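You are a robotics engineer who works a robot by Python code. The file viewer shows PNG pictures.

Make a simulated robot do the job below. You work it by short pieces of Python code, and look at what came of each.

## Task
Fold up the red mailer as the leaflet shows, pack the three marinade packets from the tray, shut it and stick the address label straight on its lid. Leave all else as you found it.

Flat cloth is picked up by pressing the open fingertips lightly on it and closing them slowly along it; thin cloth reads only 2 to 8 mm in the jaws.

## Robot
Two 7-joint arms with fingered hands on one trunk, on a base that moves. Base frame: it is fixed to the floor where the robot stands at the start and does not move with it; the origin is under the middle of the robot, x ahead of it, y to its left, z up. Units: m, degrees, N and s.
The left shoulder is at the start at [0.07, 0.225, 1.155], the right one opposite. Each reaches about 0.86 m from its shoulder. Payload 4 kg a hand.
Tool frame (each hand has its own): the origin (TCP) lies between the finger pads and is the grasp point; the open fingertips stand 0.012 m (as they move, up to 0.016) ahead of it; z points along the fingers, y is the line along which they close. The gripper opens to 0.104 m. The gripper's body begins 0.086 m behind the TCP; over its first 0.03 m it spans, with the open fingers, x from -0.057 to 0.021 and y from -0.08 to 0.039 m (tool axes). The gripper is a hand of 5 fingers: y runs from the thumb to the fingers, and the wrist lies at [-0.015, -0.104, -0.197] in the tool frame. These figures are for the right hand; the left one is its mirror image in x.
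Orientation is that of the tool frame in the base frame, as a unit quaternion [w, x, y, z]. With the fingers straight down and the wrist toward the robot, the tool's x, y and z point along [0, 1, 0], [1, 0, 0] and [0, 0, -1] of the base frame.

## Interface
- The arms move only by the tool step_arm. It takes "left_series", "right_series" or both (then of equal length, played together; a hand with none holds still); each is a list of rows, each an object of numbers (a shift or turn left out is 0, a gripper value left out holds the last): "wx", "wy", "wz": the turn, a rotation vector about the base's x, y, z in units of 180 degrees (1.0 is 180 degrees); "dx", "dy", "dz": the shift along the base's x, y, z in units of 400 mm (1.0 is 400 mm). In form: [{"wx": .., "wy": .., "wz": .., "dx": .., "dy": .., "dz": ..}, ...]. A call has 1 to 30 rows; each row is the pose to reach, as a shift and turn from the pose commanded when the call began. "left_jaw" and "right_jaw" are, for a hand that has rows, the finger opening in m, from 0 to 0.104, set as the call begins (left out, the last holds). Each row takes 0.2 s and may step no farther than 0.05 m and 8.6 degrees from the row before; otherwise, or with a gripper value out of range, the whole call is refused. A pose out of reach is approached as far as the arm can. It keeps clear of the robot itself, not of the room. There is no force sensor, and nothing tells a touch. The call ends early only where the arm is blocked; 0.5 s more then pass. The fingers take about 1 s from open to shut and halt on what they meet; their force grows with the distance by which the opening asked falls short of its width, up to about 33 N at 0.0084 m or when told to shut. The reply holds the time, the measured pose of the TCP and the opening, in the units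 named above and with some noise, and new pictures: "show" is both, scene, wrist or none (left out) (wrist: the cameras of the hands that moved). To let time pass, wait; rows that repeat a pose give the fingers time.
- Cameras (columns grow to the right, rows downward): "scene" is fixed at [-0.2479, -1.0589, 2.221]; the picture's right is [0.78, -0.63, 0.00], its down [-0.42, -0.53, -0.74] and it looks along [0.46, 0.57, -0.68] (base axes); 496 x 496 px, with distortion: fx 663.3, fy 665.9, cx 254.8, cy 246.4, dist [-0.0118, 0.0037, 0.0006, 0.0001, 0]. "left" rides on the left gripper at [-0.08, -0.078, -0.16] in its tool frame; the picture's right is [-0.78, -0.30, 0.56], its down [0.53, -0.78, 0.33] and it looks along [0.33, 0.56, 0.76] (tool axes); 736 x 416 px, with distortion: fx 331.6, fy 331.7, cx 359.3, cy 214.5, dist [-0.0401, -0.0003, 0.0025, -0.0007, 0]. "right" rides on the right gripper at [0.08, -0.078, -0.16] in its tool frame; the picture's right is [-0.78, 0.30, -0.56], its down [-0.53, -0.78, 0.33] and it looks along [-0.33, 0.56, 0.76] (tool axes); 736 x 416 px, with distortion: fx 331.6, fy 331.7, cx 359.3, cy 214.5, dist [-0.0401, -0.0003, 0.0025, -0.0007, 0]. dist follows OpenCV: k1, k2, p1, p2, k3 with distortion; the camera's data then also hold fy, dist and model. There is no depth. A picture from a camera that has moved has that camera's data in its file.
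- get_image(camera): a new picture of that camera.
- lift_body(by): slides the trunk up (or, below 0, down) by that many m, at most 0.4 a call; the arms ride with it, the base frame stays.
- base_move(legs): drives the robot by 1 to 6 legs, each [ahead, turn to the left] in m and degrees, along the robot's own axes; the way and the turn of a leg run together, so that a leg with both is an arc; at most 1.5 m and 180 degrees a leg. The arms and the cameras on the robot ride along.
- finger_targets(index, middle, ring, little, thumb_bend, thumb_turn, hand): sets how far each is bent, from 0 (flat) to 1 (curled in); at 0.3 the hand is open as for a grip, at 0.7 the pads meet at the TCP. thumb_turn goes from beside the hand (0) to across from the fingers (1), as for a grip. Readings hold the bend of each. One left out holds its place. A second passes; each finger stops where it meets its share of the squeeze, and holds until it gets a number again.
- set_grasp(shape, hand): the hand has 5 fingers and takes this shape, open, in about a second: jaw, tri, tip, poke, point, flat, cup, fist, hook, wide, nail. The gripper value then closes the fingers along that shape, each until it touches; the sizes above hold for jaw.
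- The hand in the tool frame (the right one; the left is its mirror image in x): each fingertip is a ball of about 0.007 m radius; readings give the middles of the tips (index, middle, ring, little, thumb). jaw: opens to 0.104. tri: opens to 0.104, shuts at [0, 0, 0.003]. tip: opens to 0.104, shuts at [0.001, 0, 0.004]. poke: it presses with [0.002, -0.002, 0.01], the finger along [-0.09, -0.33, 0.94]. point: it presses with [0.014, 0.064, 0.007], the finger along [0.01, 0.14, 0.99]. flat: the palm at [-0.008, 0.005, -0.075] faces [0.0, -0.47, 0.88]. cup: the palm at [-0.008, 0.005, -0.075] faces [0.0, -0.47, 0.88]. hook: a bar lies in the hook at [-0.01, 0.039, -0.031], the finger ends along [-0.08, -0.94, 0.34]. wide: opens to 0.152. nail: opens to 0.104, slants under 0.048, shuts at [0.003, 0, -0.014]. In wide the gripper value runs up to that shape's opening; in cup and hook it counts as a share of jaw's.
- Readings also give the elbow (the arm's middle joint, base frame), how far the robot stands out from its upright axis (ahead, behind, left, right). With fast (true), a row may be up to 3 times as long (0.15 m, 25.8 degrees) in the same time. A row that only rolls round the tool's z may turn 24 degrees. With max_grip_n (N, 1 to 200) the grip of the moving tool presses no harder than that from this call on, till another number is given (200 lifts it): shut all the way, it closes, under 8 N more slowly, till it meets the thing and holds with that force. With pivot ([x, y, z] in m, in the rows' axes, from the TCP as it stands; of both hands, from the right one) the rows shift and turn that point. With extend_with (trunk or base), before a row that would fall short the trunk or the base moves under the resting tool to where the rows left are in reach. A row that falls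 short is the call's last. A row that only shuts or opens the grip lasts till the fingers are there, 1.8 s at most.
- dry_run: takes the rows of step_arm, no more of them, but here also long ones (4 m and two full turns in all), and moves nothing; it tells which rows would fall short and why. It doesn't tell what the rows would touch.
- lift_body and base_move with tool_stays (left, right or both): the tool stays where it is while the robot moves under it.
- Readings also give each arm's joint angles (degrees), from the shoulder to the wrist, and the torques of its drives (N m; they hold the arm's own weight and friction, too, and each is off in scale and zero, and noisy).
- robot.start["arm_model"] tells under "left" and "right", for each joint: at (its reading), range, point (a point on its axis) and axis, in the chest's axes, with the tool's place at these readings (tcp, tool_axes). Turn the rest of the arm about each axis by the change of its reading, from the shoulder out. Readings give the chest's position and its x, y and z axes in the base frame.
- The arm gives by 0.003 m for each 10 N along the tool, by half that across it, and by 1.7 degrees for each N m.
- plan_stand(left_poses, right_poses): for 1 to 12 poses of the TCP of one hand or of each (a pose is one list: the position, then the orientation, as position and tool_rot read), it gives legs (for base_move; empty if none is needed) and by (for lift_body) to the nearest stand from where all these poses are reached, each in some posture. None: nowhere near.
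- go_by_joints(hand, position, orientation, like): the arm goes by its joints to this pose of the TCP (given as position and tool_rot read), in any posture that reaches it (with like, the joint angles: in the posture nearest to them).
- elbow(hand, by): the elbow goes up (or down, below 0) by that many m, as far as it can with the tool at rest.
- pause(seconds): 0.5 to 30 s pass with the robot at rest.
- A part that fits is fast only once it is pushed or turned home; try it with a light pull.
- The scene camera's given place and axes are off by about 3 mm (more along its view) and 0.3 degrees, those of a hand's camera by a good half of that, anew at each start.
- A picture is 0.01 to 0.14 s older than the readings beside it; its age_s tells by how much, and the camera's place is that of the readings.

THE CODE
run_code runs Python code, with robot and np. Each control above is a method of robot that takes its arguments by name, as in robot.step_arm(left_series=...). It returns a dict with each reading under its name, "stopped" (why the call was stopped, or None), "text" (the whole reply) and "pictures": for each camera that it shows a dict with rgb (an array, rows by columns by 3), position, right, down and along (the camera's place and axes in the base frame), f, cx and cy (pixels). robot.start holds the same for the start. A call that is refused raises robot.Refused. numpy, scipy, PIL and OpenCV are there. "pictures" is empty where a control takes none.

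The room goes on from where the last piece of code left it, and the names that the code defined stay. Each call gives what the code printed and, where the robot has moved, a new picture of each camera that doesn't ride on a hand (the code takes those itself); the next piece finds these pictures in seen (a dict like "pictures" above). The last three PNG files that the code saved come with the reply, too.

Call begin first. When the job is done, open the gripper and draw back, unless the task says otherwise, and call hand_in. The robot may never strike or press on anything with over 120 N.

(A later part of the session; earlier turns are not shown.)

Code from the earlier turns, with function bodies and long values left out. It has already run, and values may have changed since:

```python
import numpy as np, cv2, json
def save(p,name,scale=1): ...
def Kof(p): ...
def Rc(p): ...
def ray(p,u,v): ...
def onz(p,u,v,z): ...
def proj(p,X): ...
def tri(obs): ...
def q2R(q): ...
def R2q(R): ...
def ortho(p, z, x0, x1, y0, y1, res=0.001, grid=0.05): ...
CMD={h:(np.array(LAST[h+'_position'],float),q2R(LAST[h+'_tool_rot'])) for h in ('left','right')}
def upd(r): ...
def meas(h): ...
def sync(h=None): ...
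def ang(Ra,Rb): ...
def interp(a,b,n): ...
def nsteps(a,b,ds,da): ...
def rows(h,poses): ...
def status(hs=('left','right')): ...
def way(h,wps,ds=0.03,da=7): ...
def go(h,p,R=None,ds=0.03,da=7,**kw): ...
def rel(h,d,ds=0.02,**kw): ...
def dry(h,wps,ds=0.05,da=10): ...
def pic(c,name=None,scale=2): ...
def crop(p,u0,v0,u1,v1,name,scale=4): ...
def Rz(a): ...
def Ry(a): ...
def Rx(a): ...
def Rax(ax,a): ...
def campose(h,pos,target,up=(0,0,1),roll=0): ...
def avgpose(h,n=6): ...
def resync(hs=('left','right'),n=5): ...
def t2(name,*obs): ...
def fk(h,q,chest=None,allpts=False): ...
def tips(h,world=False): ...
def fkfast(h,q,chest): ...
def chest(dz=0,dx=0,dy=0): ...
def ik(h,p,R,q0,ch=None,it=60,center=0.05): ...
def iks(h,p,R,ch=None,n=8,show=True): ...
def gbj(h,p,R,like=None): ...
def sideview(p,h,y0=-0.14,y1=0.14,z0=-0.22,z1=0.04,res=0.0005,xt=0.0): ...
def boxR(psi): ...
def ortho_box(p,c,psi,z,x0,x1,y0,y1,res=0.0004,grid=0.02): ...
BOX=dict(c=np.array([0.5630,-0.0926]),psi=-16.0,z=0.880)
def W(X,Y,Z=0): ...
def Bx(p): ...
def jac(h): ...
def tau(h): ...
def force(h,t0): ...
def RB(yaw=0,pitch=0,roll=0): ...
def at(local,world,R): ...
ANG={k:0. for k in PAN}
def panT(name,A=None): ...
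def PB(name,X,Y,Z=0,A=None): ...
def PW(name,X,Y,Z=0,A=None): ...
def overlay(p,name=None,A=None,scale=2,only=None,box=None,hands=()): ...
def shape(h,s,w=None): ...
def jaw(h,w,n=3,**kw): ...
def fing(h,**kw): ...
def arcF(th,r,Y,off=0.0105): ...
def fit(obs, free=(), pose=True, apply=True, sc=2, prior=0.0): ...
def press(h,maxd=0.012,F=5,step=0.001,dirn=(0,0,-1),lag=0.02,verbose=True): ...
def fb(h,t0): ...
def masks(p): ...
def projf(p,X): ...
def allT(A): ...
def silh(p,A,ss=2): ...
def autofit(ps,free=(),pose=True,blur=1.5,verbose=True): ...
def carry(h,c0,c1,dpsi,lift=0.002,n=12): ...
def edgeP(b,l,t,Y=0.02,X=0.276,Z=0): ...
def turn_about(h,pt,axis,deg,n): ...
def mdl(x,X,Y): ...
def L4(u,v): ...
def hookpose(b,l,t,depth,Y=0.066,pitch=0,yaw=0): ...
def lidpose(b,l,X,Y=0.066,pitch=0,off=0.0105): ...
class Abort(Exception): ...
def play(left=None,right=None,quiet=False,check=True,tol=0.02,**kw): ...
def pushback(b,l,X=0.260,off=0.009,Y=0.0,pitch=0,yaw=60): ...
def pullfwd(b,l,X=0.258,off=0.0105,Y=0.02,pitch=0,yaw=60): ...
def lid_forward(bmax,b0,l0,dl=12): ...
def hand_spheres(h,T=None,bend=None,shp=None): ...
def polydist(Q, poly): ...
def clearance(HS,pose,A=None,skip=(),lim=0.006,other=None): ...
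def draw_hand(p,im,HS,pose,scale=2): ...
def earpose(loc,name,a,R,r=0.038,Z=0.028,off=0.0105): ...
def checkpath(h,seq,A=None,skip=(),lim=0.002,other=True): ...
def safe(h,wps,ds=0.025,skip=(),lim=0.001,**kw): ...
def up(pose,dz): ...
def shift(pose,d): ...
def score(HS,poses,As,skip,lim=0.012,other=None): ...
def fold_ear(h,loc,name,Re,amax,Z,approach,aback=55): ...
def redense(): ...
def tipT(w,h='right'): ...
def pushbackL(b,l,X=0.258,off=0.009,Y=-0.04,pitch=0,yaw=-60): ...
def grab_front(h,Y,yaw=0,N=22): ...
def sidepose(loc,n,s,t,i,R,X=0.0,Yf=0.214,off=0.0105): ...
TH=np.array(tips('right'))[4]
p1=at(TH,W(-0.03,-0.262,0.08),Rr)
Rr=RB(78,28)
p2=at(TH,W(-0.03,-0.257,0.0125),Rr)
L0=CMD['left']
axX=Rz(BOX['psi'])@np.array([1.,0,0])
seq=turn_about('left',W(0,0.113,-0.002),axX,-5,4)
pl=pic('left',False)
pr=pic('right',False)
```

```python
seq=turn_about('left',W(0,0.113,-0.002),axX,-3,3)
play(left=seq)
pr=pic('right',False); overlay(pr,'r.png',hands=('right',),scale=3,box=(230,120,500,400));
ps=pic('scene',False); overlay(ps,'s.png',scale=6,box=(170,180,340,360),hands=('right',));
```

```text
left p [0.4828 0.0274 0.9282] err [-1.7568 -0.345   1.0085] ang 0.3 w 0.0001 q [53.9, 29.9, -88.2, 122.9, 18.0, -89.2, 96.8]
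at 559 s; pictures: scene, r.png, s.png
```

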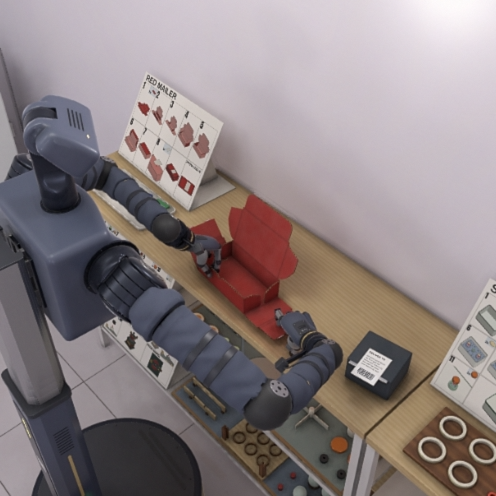

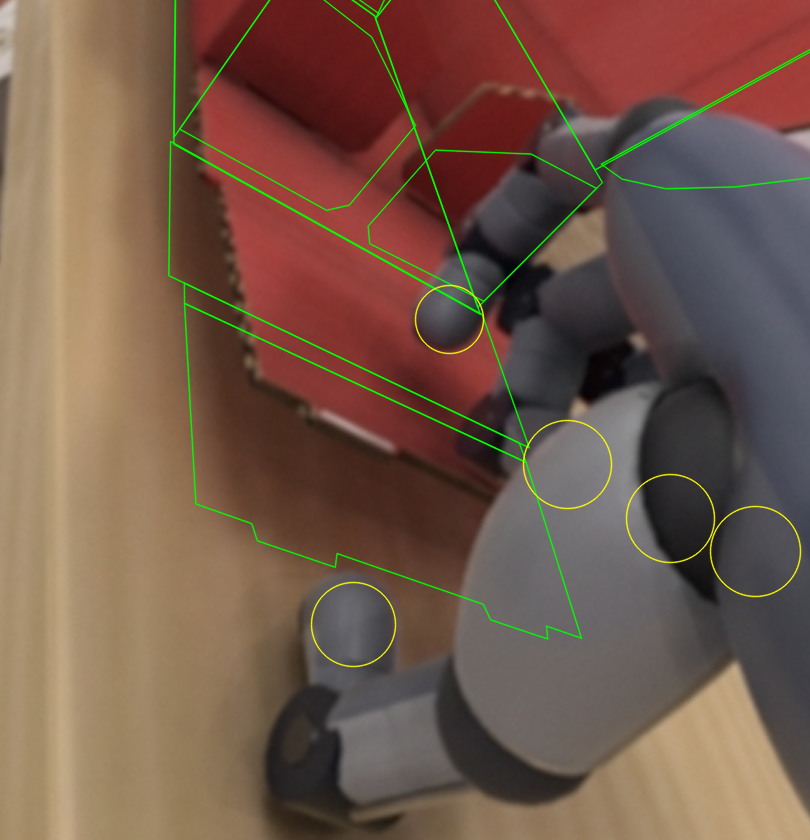

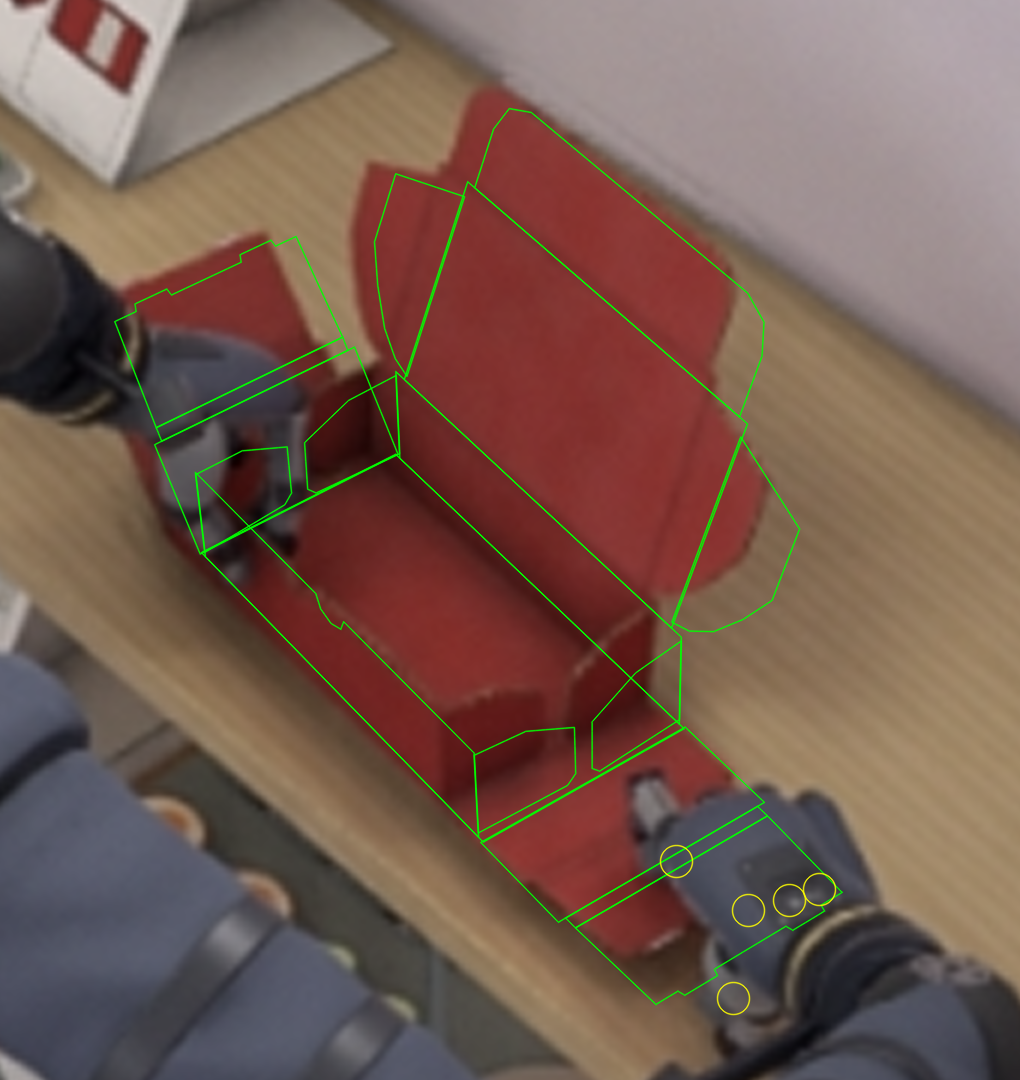

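```python
go('right',*at(TH,W(-0.03,-0.250,0.0105),Rr),quiet=True)
go('right',*at(TH,W(-0.03,-0.216,0.0105),Rr),ds=0.01)
play(left=way('left',[L0],ds=0.004,da=2))
press('left',maxd=0.008,F=6)
pl=pic('left',False); pr=pic('right',False)
ANG['SR']=7; ANG['TR']=2; ANG['IR']=2
autofit([pl,pr],['lid','SR'])
overlay(pl,'l.png',hands=('left',)); overlay(pr,'r.png',hands=('right',));
print([np.round(Bx(t),4) for t in tips('right',True)[[0,4]]])
```

```text
right p [ 0.5107 -0.2096  0.8959] err [ 1.7631 -0.9769  0.2683] ang 0.6 w 0.0487 q [34.0, 64.0, -65.6, 92.9, 144.4, -41.3, -100.4]
left p [0.4838 0.0282 0.9195] err [-0.5338  6.373   1.    ] ang 0.9 w 0.0001 q [55.1, 24.4, -90.3, 119.0, 18.0, -97.1, 94.4]
press left [(-1.3, 1.6), (-0.0, 2.5), (2.2, 3.4), (5.5, 4.1), (6.7, 3.6)] tipsZ [0.0299 0.0313 0.0997 0.1047 0.0323]
c [ 0.5393 -0.0086] psi 2.0 {'lid': -22.6, 'SR': -0.5} rms 0.063
[array([-0.0317, -0.1829,  0.0406]), array([-0.0477, -0.2364,  0.0121])]
at 565 s; pictures: scene, l.png, r.png
```

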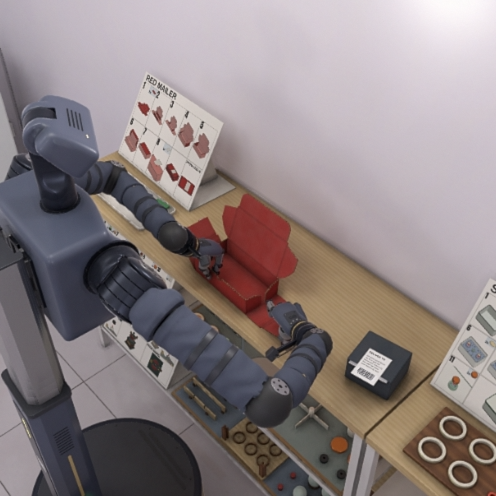

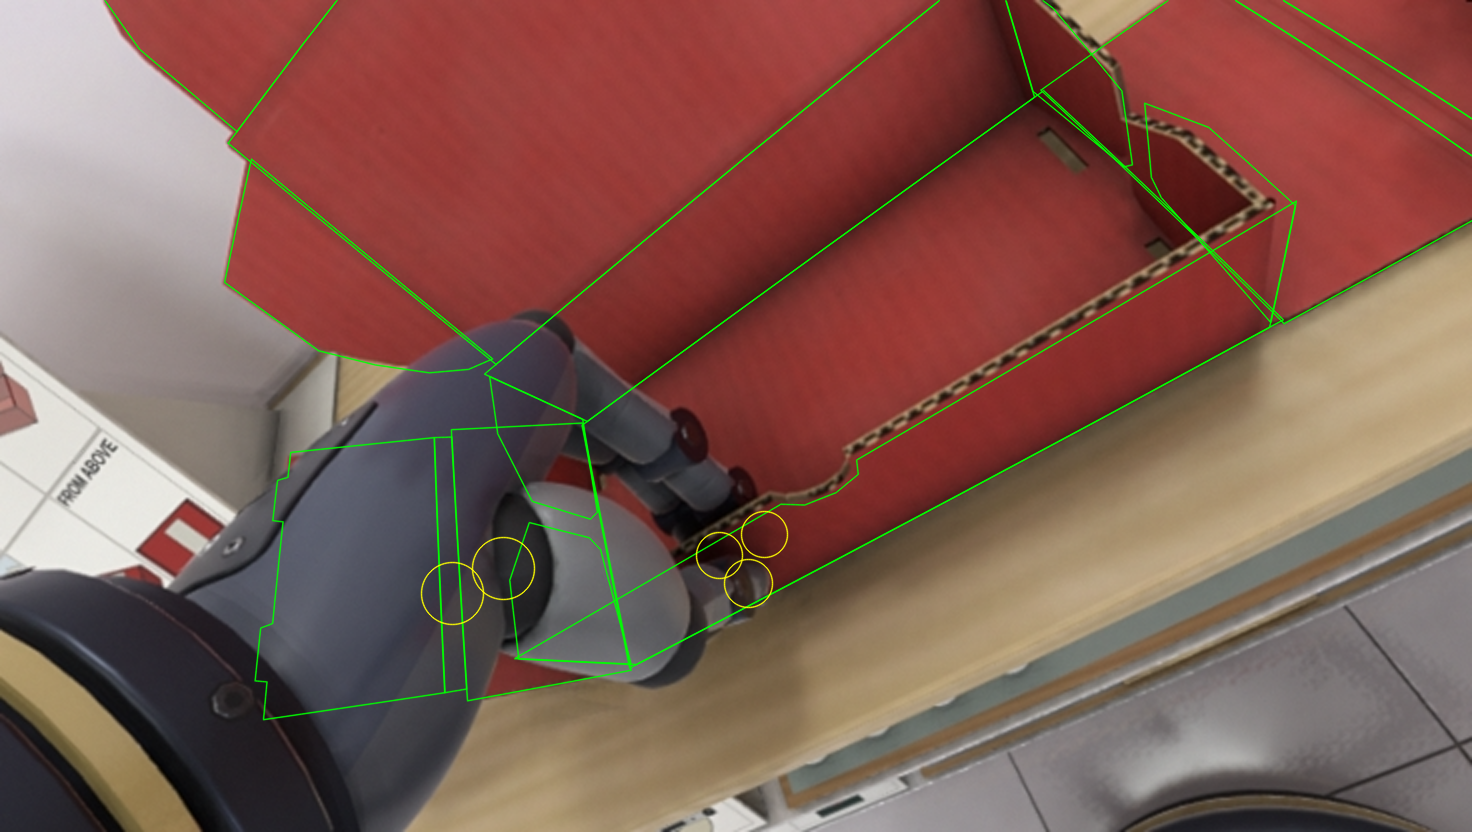

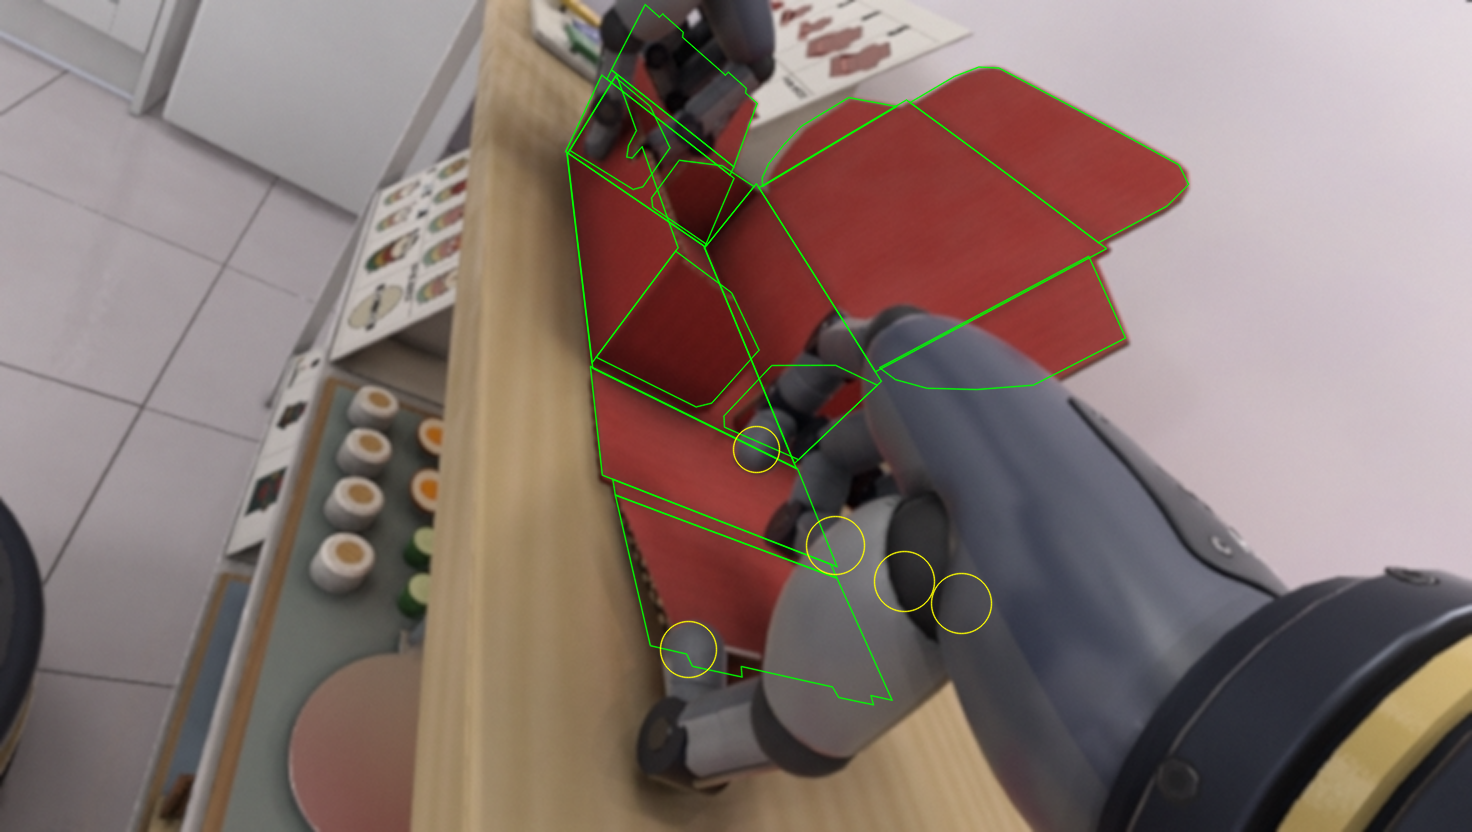

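```python
status()
crop(pr,270,200,450,400,'r.png',5)
ps=pic('scene',False); overlay(ps,'s.png',scale=8,box=(230,270,330,370),hands=('right',));
N,Pl,r=hand_spheres('right'); p,R=meas('right'); X=Pl@R.T+p
for n,x,rr in zip(N,X,r):
    if n in('thumb_d','thumb_m'): print(n,np.round(Bx(x),4),round(rr,4))
```

```text
left p [0.4834 0.027  0.9167] err [-0.9338  5.173   4.2   ] ang 0.9 w 0.0001 q [54.8, 24.4, -90.5, 118.8, 17.6, -96.8, 94.4]
right p [ 0.5096 -0.2131  0.8971] err [ 0.6631 -4.4769  1.4683] ang 0.8 w 0.0484 q [34.2, 64.3, -65.6, 92.9, 144.2, -41.5, -100.4]
thumb_m [-0.0559 -0.2607  0.0442] 0.0095
thumb_m [-0.0555 -0.2601  0.0374] 0.0093
thumb_m [-0.0552 -0.2595  0.0306] 0.0091
thumb_m [-0.0549 -0.259   0.0239] 0.0089
thumb_m [-0.0545 -0.2584  0.0171] 0.0087
thumb_m [-0.0542 -0.2578  0.0103] 0.0085
thumb_d [-0.0542 -0.2578  0.0103] 0.008
thumb_d [-0.0524 -0.252   0.0108] 0.008
thumb_d [-0.0506 -0.2461  0.0113] 0.008
thumb_d [-0.0489 -0.2403  0.0117] 0.008
thumb_d [-0.0471 -0.2345  0.0122] 0.008
at 565 s; pictures: r.png, s.png
```

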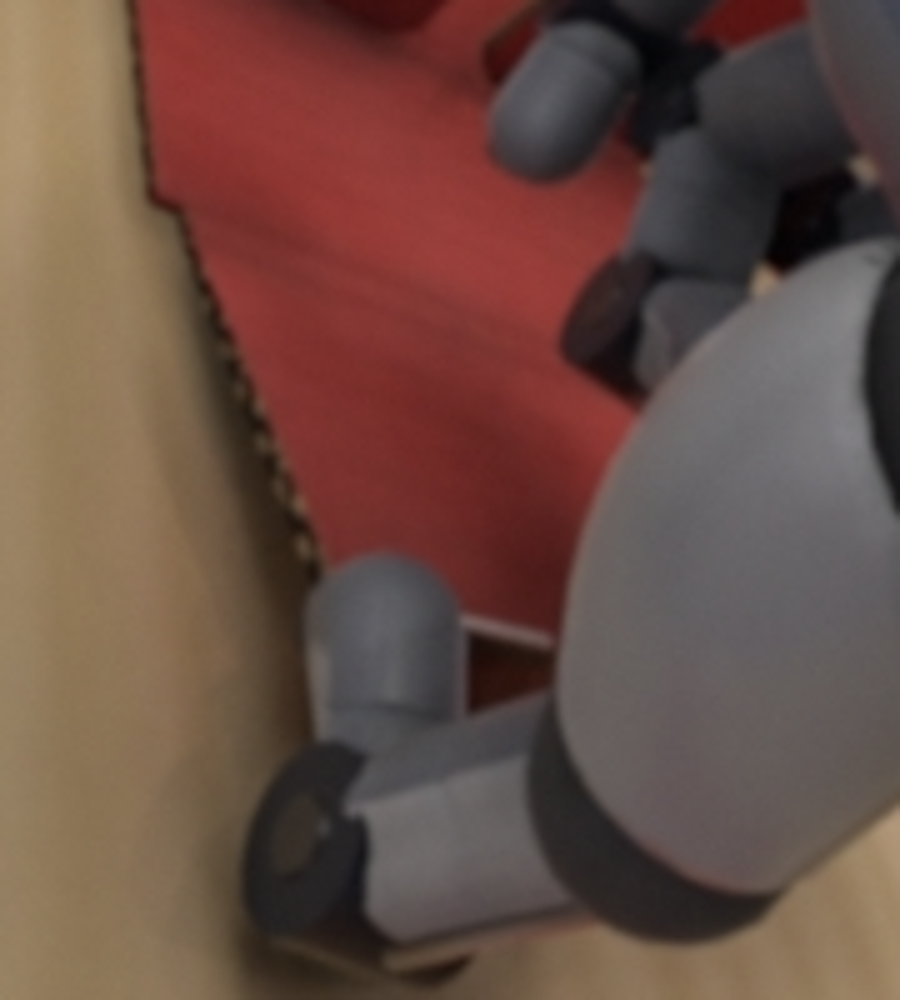

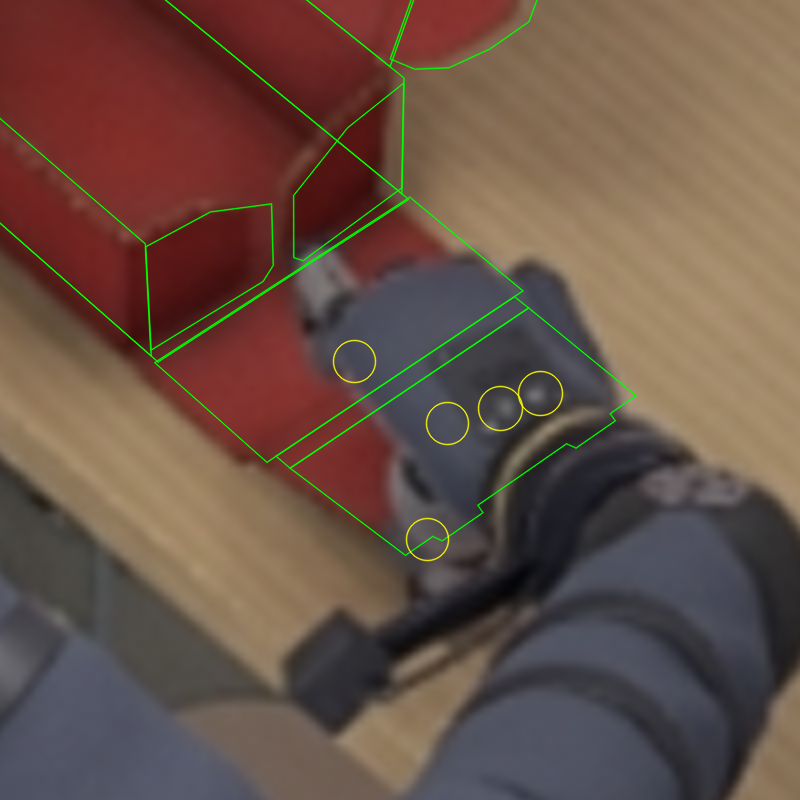

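```python
rel('right',[0,-0.02,0])
rel('left',[0,0,0.004])
pl=pic('left',False); pr=pic('right',False)
ANG['SR']=0; ANG['TR']=0; ANG['IR']=0
autofit([pl,pr],['lid','SR','IR'])
overlay(pl,'l.png',hands=('left',)); overlay(pr,'r.png',hands=('right',));
print([np.round(Bx(t),4) for t in tips('right',True)[[0,4]]])
print([np.round(Bx(t),4) for t in tips('left',True)[[0,1,4]]])
```

```text
right p [ 0.5087 -0.2271  0.8959] err [-0.2369  1.5231  0.2683] ang 0.2 w 0.0482 q [32.9, 64.8, -64.0, 91.0, 145.9, -44.1, -102.3]
left p [0.4816 0.0209 0.9186] err [-2.7338 -0.927   2.1   ] ang 0.1 w 0.0001 q [55.5, 23.7, -91.2, 118.6, 18.0, -96.4, 95.1]
c [ 0.5386 -0.0167] psi 2.3 {'lid': -22.2, 'SR': 1.2, 'IR': 2.3} rms 0.062
[array([-0.0321, -0.1901,  0.0385]), array([-0.0484, -0.2432,  0.0094])]
[array([-0.0524,  0.0323,  0.0318]), array([-0.0515,  0.0483,  0.0331]), array([-0.0639,  0.0388,  0.0339])]
at 567 s; pictures: scene, l.png, r.png
```

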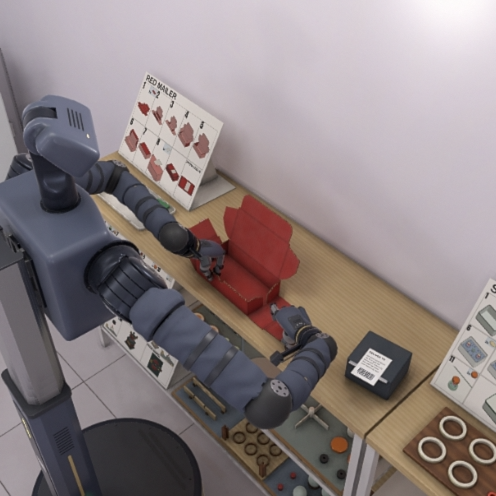

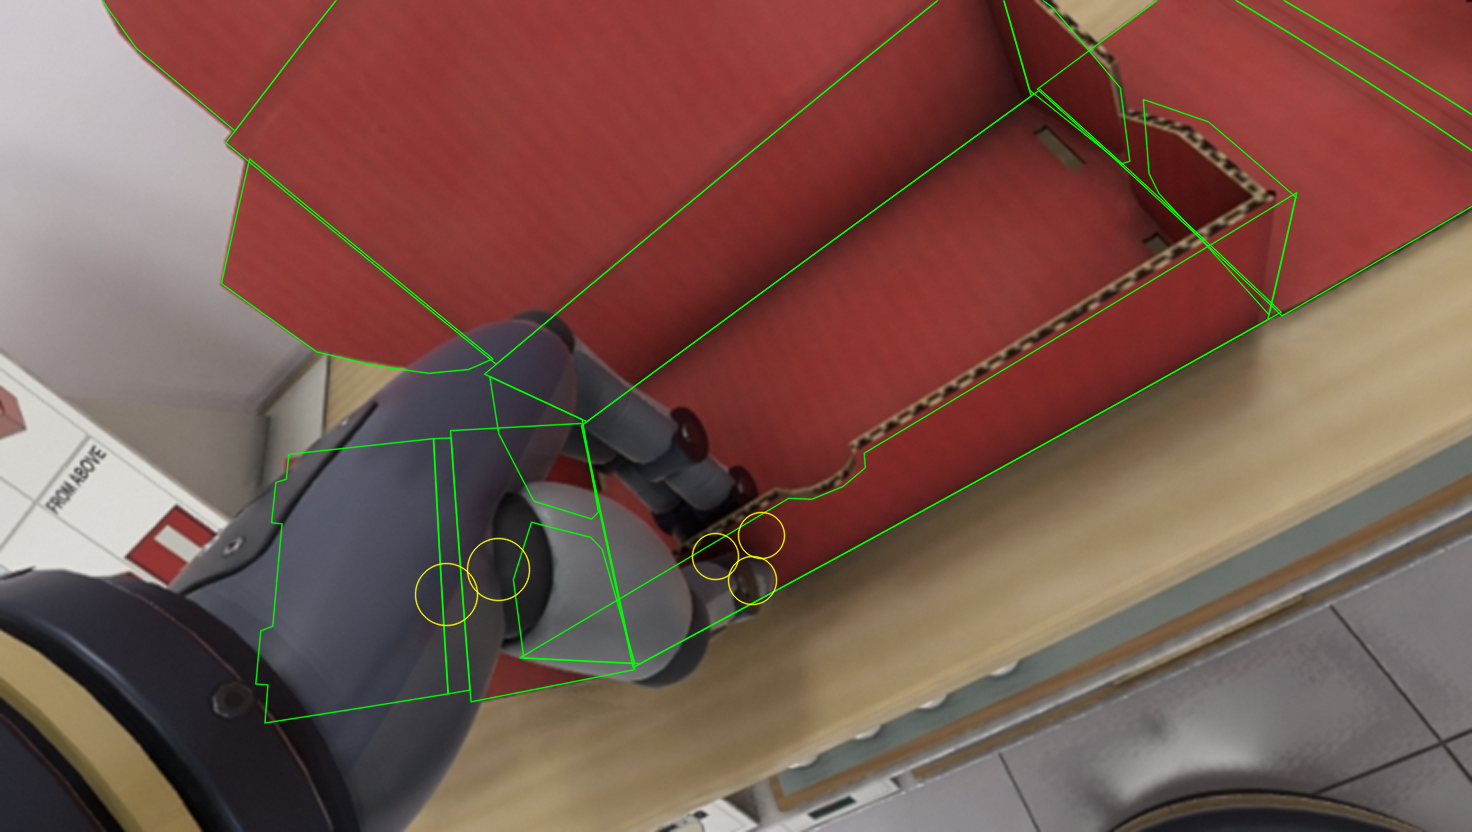

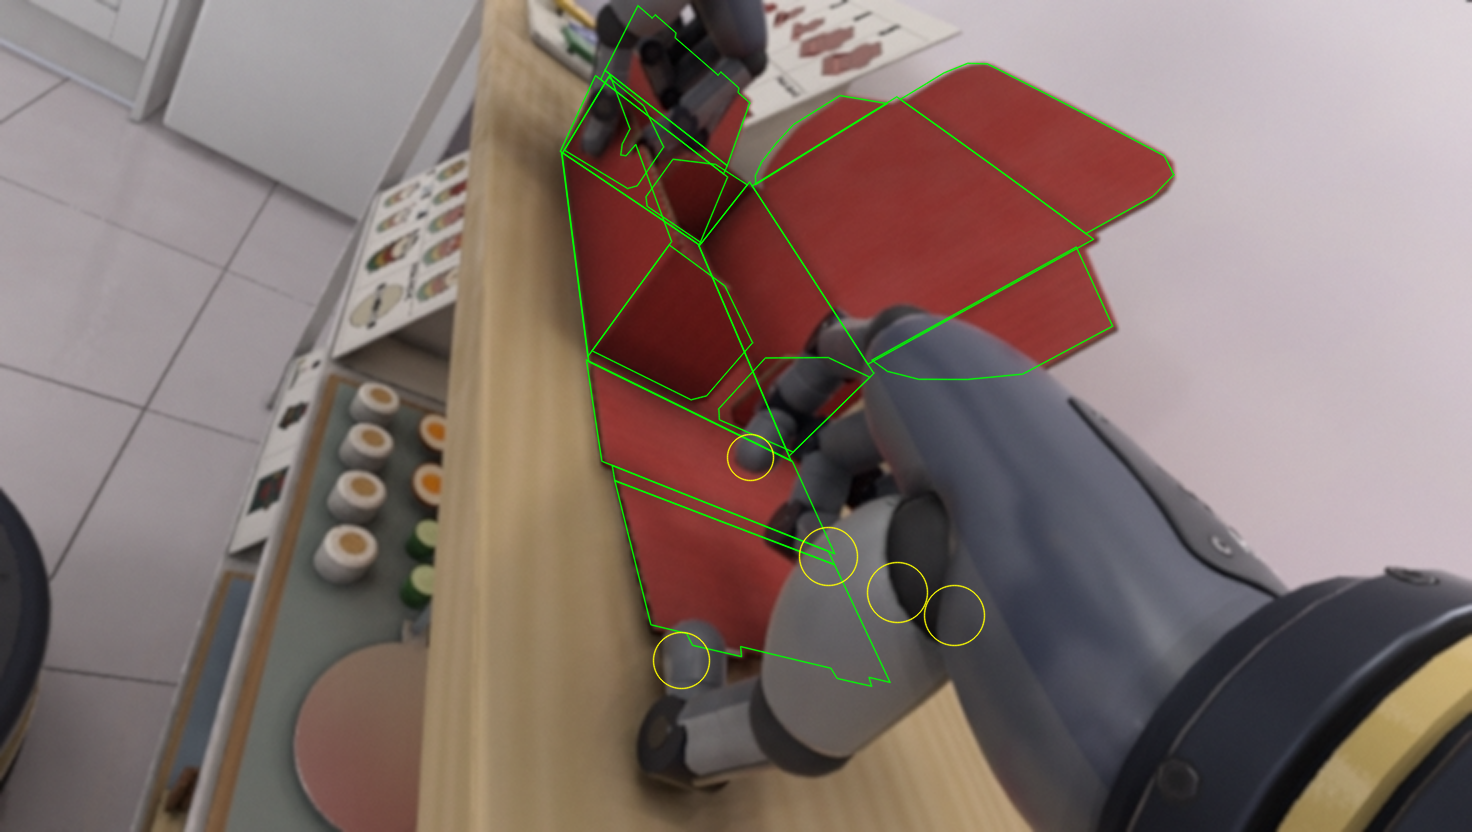

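```python
ANG['SR']=0; ANG['IR']=0
Rr=RB(78,28)
go('right',*at(TH,W(-0.025,-0.258,0.0105),Rr))
upd(robot.finger_targets(index=1.0,hand='right')); print(tips('right'))
L0=CMD['left']
axX=Rz(BOX['psi'])@np.array([1.,0,0])
play(left=turn_about('left',W(0,0.113,-0.002),axX,-7,6))
pr=pic('right',False); overlay(pr,'r0.png',hands=('right',),scale=3,box=(230,120,500,400));
go('right',*at(TH,W(-0.025,-0.238,0.0105),Rr),ds=0.01)
pr=pic('right',False); overlay(pr,'r1.png',hands=('right',),scale=3,box=(230,120,500,400));
```

```text
right p [ 0.5315 -0.2391  0.8952] err [ 0.9608  1.5877 -0.4317] ang 0.3 w 0.0482 q [36.8, 60.6, -63.7, 82.0, 143.8, -53.8, -102.7]
[[ 0.0049 -0.0068 -0.0363]
 [-0.0093 -0.0045 -0.0472]
 [-0.0252 -0.0073 -0.0551]
 [-0.0371 -0.0083 -0.0619]
 [ 0.0012 -0.032  -0.0137]]
left p [0.483  0.0275 0.9252] err [-1.1343  0.7509  0.1574] ang 0.3 w 0.0001 q [53.9, 29.2, -88.9, 122.4, 17.4, -89.7, 96.6]
right p [ 0.53   -0.2184  0.8936] err [ 0.2707  2.3041 -2.0317] ang 0.3 w 0.0365 q [36.8, 59.5, -64.1, 84.4, 142.0, -50.8, -100.6]
at 573 s; pictures: scene, r0.png, r1.png
```

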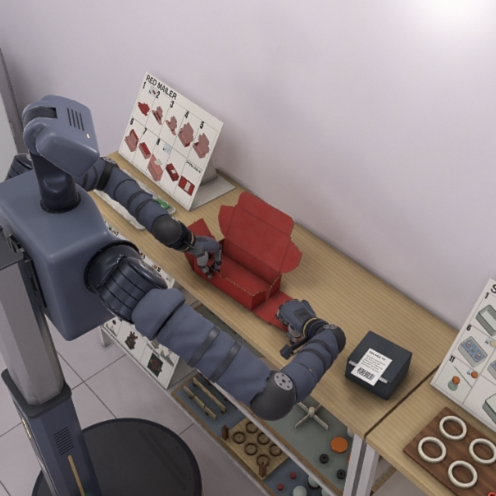

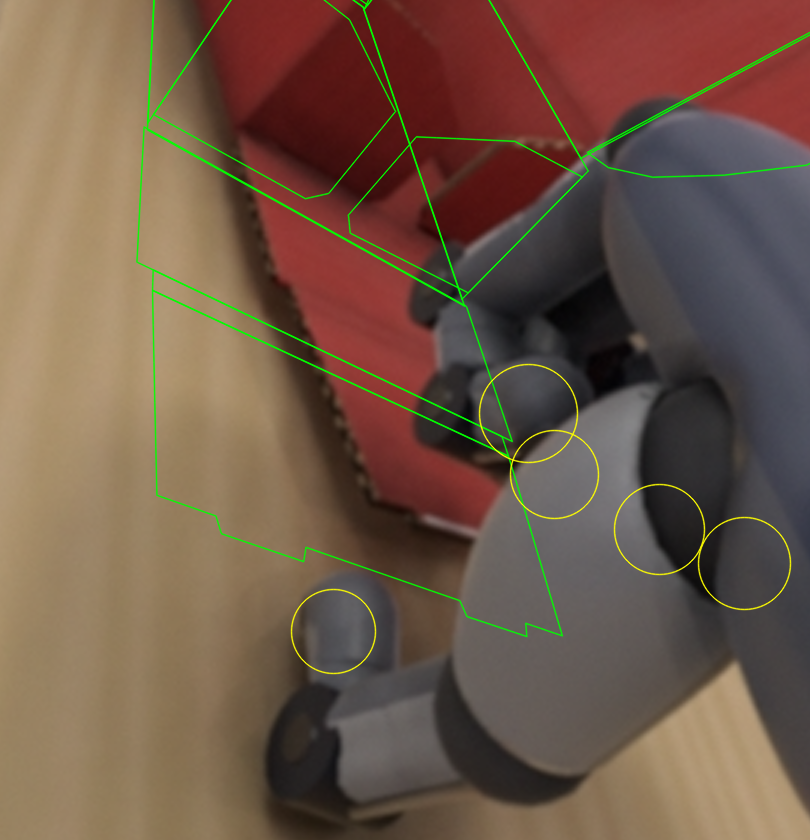

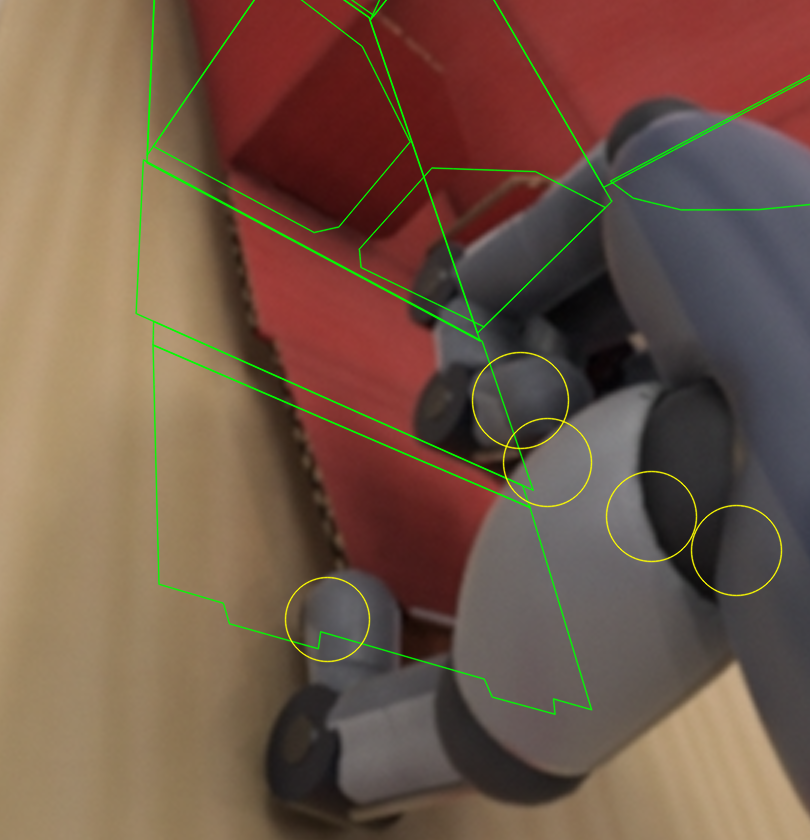

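```python
rel('right',[0,-0.02,0.004],quiet=True)
play(left=way('left',[L0],ds=0.004,da=2),quiet=True)
jaw('left',0.04)
pl=pic('left',False); pr=pic('right',False)
BOX['psi']=6
autofit([pl,pr],['lid','F'])
overlay(pl,'l.png',hands=('left',)); overlay(pr,'r.png',hands=('right',));
```

```text
c [ 0.5391 -0.0187] psi 0.6 {'lid': -22.7, 'F': 89.2} rms 0.065
at 577 s; pictures: scene, l.png, r.png
```

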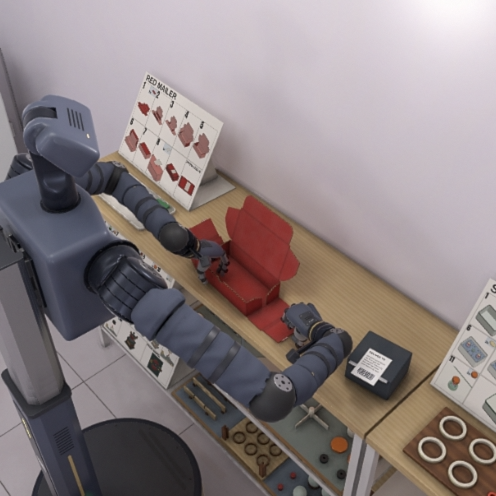

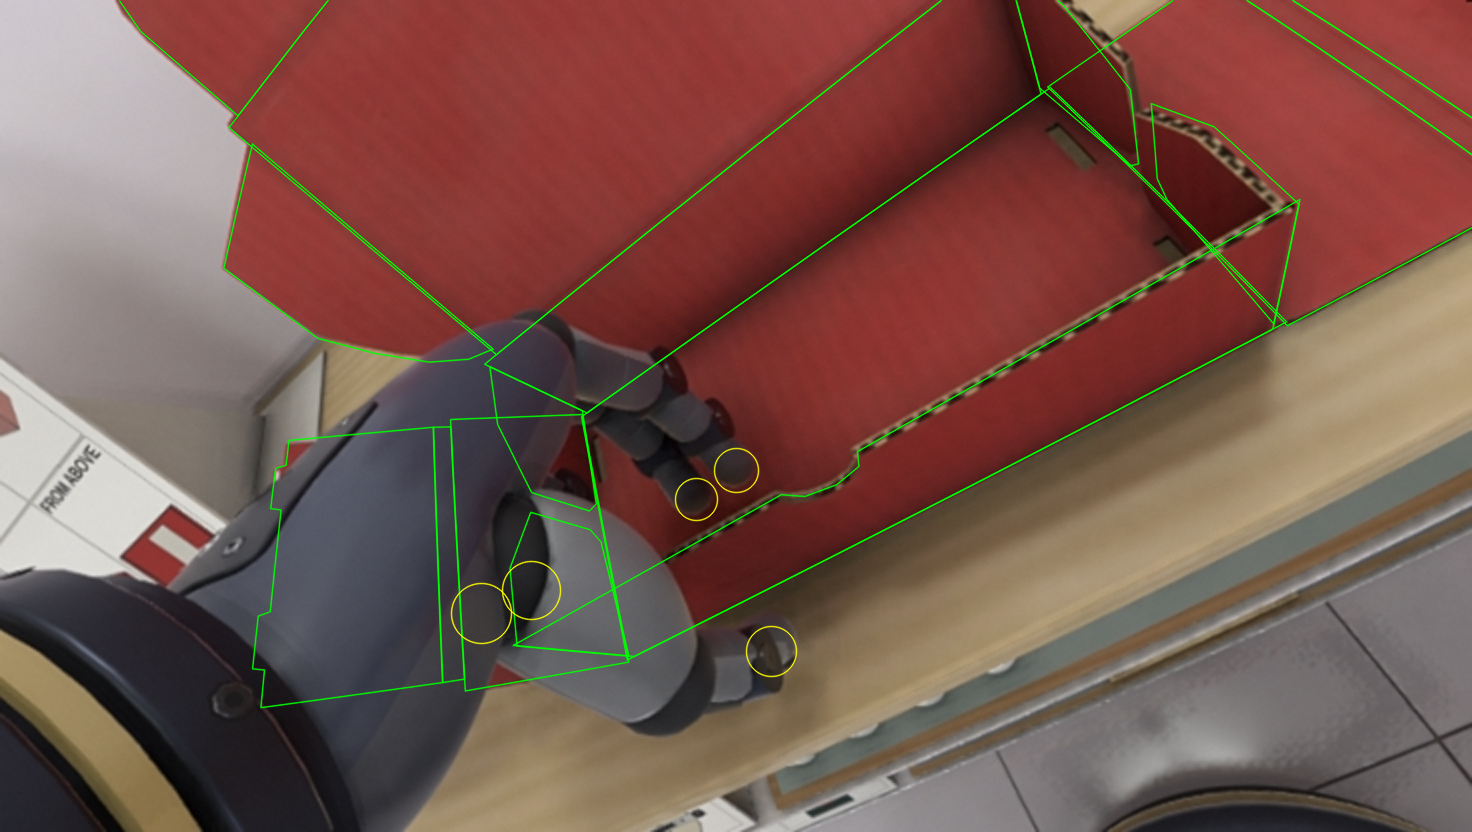

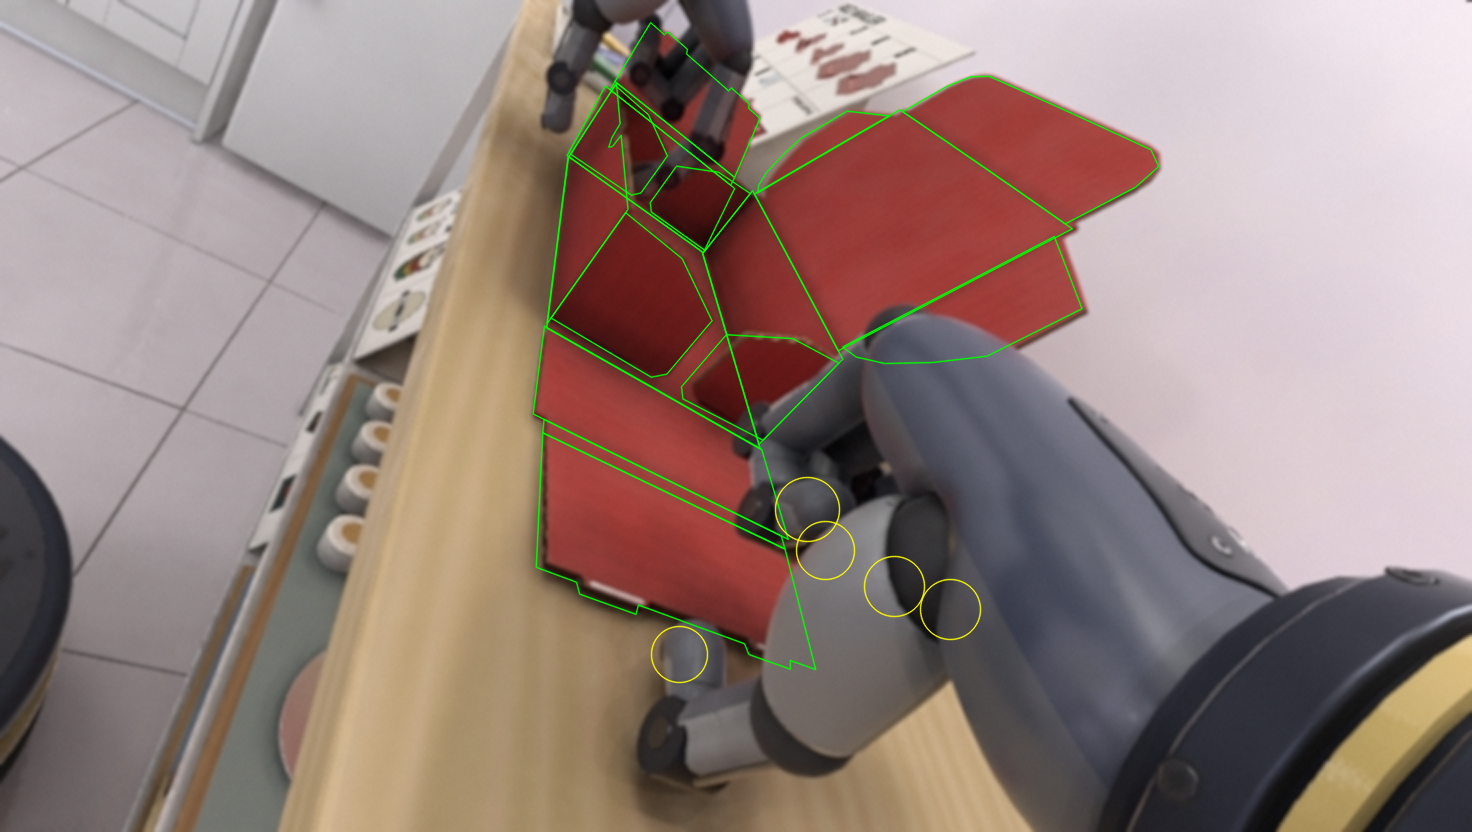

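```python
g=PW('F',-0.057-0.036,-0.03,-0.001); Rg=RB(2,0)
safe('left',[(g,Rg)],ds=0.02)
jaw('left',0.0,n=2,max_grip_n=30)
pl=pic('left',False); pr=pic('right',False)
autofit([pl,pr],['lid'])
L0=CMD['left']
axX=Rz(BOX['psi'])@np.array([1.,0,0])
Rr=RB(78,28)
go('right',*at(TH,W(-0.025,-0.258,0.0115),Rr))
play(left=turn_about('left',W(0,0.113,-0.002),axX,-7,6))
pr=pic('right',False); overlay(pr,'r0.png',hands=('right',),scale=3,box=(230,120,500,400));
pl=pic('left',False); overlay(pl,'l.png',hands=('left',));
```

```text
left p [ 0.4792 -0.0497  0.9203] err [-1.7725 -0.3239  1.8173] ang 0.4 w 0.0396 q [54.9, 10.9, -90.3, 109.9, 18.3, -100.2, 95.2]
c [ 0.5354 -0.0172] psi 0.8 {'lid': -24.2} rms 0.056
right p [ 0.5235 -0.2393  0.8972] err [2.0038 1.5928 0.5683] ang 0.3 w 0.0365 q [34.5, 62.4, -62.1, 85.3, 143.8, -51.2, -101.9]
left p [ 0.4809 -0.043   0.9382] err [0.0091 0.6715 2.4035] ang 0.4 w 0.0 q [54.8, 16.3, -88.0, 115.7, 18.2, -95.6, 97.4]
at 582 s; pictures: scene, r0.png, l.png
```

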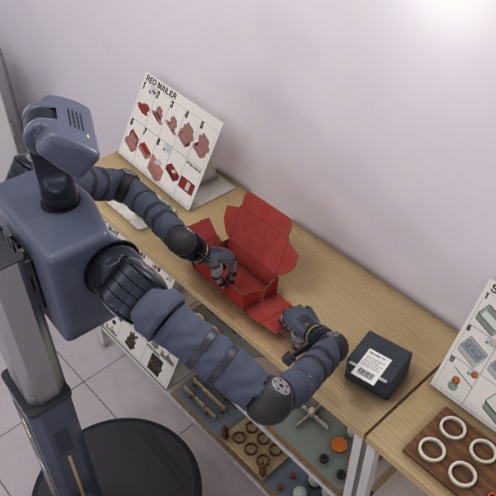

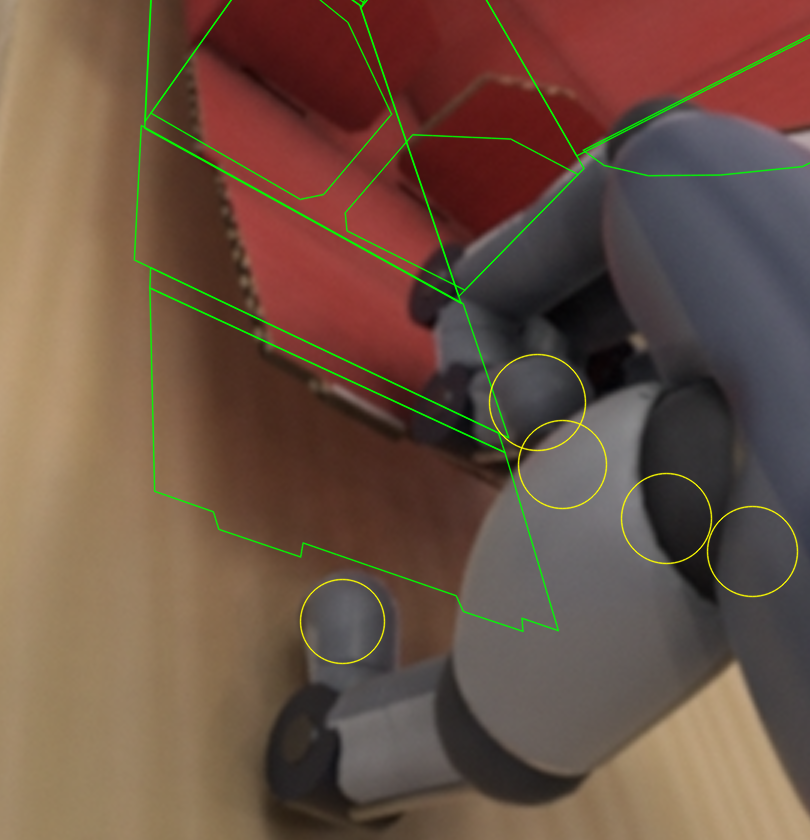

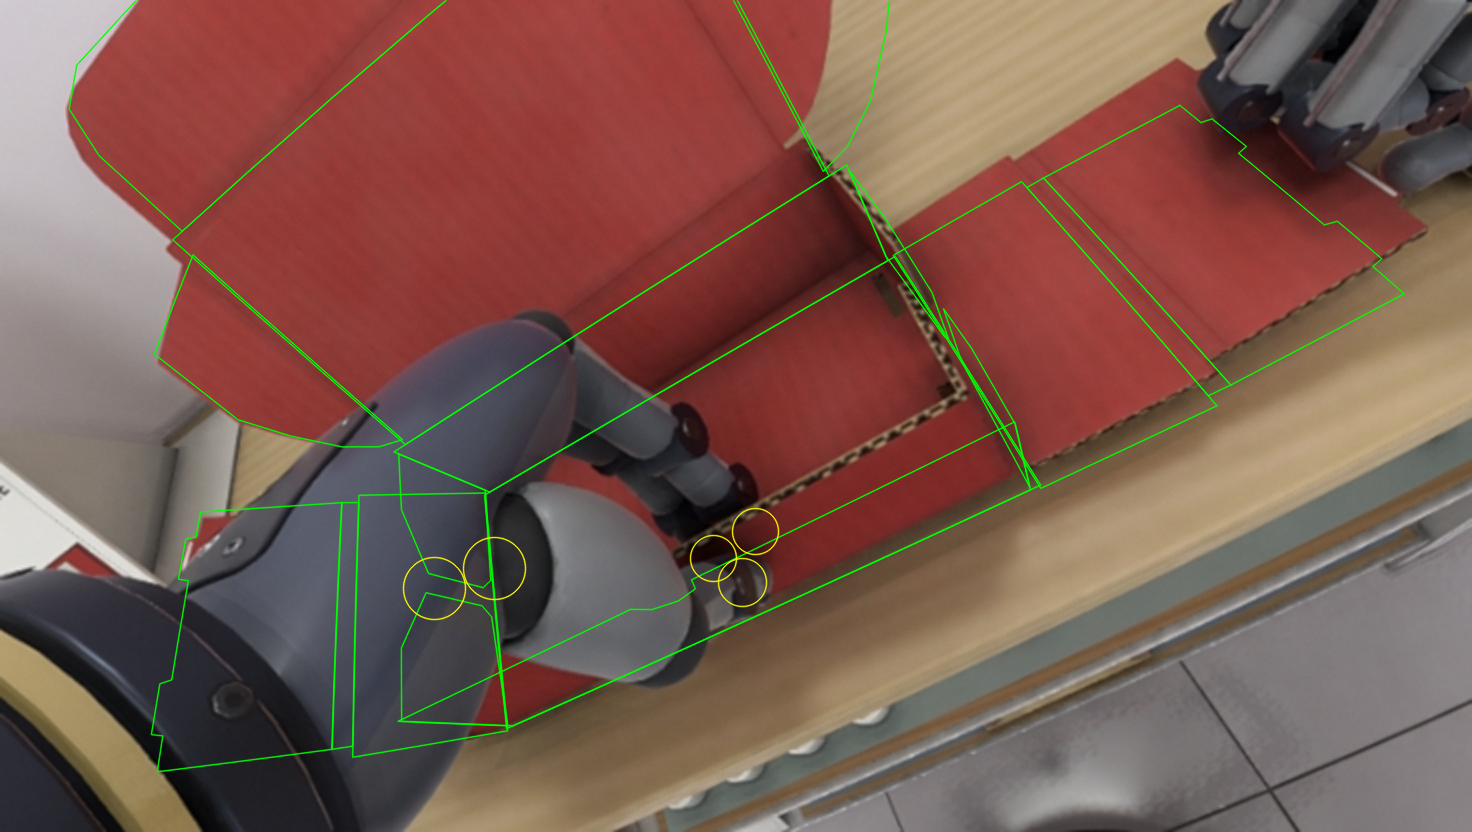

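```python
r_=tri([(pl,713.2,114.8),(pr,319.0,235)]); print(r_)
c=r_[0] if isinstance(r_,tuple) else r_
print(Bx(c))
N,Pl,r=hand_spheres('right'); p,R=meas('right'); X=Pl@R.T+p
for nm in ('index_p','index_m','index_d','middle_m','middle_d'):
    i=np.where(N==nm)[0]; j=i[np.argmin(X[i,2]-r[i])]; print(nm,np.round(Bx(X[j]),4),r[j])
```

```text
(array([ 0.4871, -0.2433,  0.9164]), [6.148739395618744e-05, 6.148739395597009e-05])
[-0.0515 -0.2254  0.0339]
index_p [-0.0198 -0.2105  0.0582] 0.0085
index_m [-0.0244 -0.2363  0.0543] 0.008
index_d [-0.0244 -0.2363  0.0543] 0.0075
middle_m [-0.0079 -0.2327  0.048 ] 0.008
middle_d [-0.0079 -0.2327  0.048 ] 0.0075
at 582 s; pictures: none, as the robot has not moved
```

```python
go('right',*at(TH,W(-0.005,-0.250,0.0115),Rr),quiet=True)
go('right',*at(TH,W(-0.005,-0.218,0.0115),Rr),ds=0.01)
pr=pic('right',False); overlay(pr,'r0.png',hands=('right',),scale=3,box=(230,120,500,400));
play(left=way('left',[L0],ds=0.004,da=2))
pl=pic('left',False); pr=pic('right',False)
ANG['SR']=7; ANG['TR']=2; ANG['IR']=2
autofit([pl,pr],['lid','SR'])
overlay(pl,'l.png',hands=('left','right')); overlay(pr,'r.png',hands=('right',));
print([np.round(Bx(t),4) for t in tips('right',True)[[0,4]]]); status()
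```

```text
right p [ 0.5418 -0.1995  0.8985] err [0.8779 1.1108 1.8683] ang 0.4 w 0.0365 q [38.5, 57.9, -65.3, 85.6, 140.6, -47.2, -97.4]
left p [ 0.4803 -0.0509  0.9201] err [-0.6725 -1.5239  1.6173] ang 0.2 w 0.0 q [55.1, 10.9, -90.5, 109.8, 18.2, -100.0, 95.2]
c [ 0.5317 -0.0148] psi 4.9 {'lid': -24.1, 'SR': 8.0} rms 0.067
[array([-0.0197, -0.2131,  0.0631]), array([-0.0159, -0.2175,  0.0113])]
left p [ 0.4803 -0.0509  0.9201] err [-0.6725 -1.5239  1.6173] ang 0.2 w 0.0 q [55.1, 10.9, -90.5, 109.8, 18.2, -100.0, 95.2]
right p [ 0.5423 -0.1991  0.8966] err [ 1.3779  1.5108 -0.0317] ang 0.3 w 0.0365 q [38.4, 57.8, -65.3, 85.5, 140.7, -47.3, -97.5]
at 586 s; pictures: scene, r0.png, l.png, r.png
```

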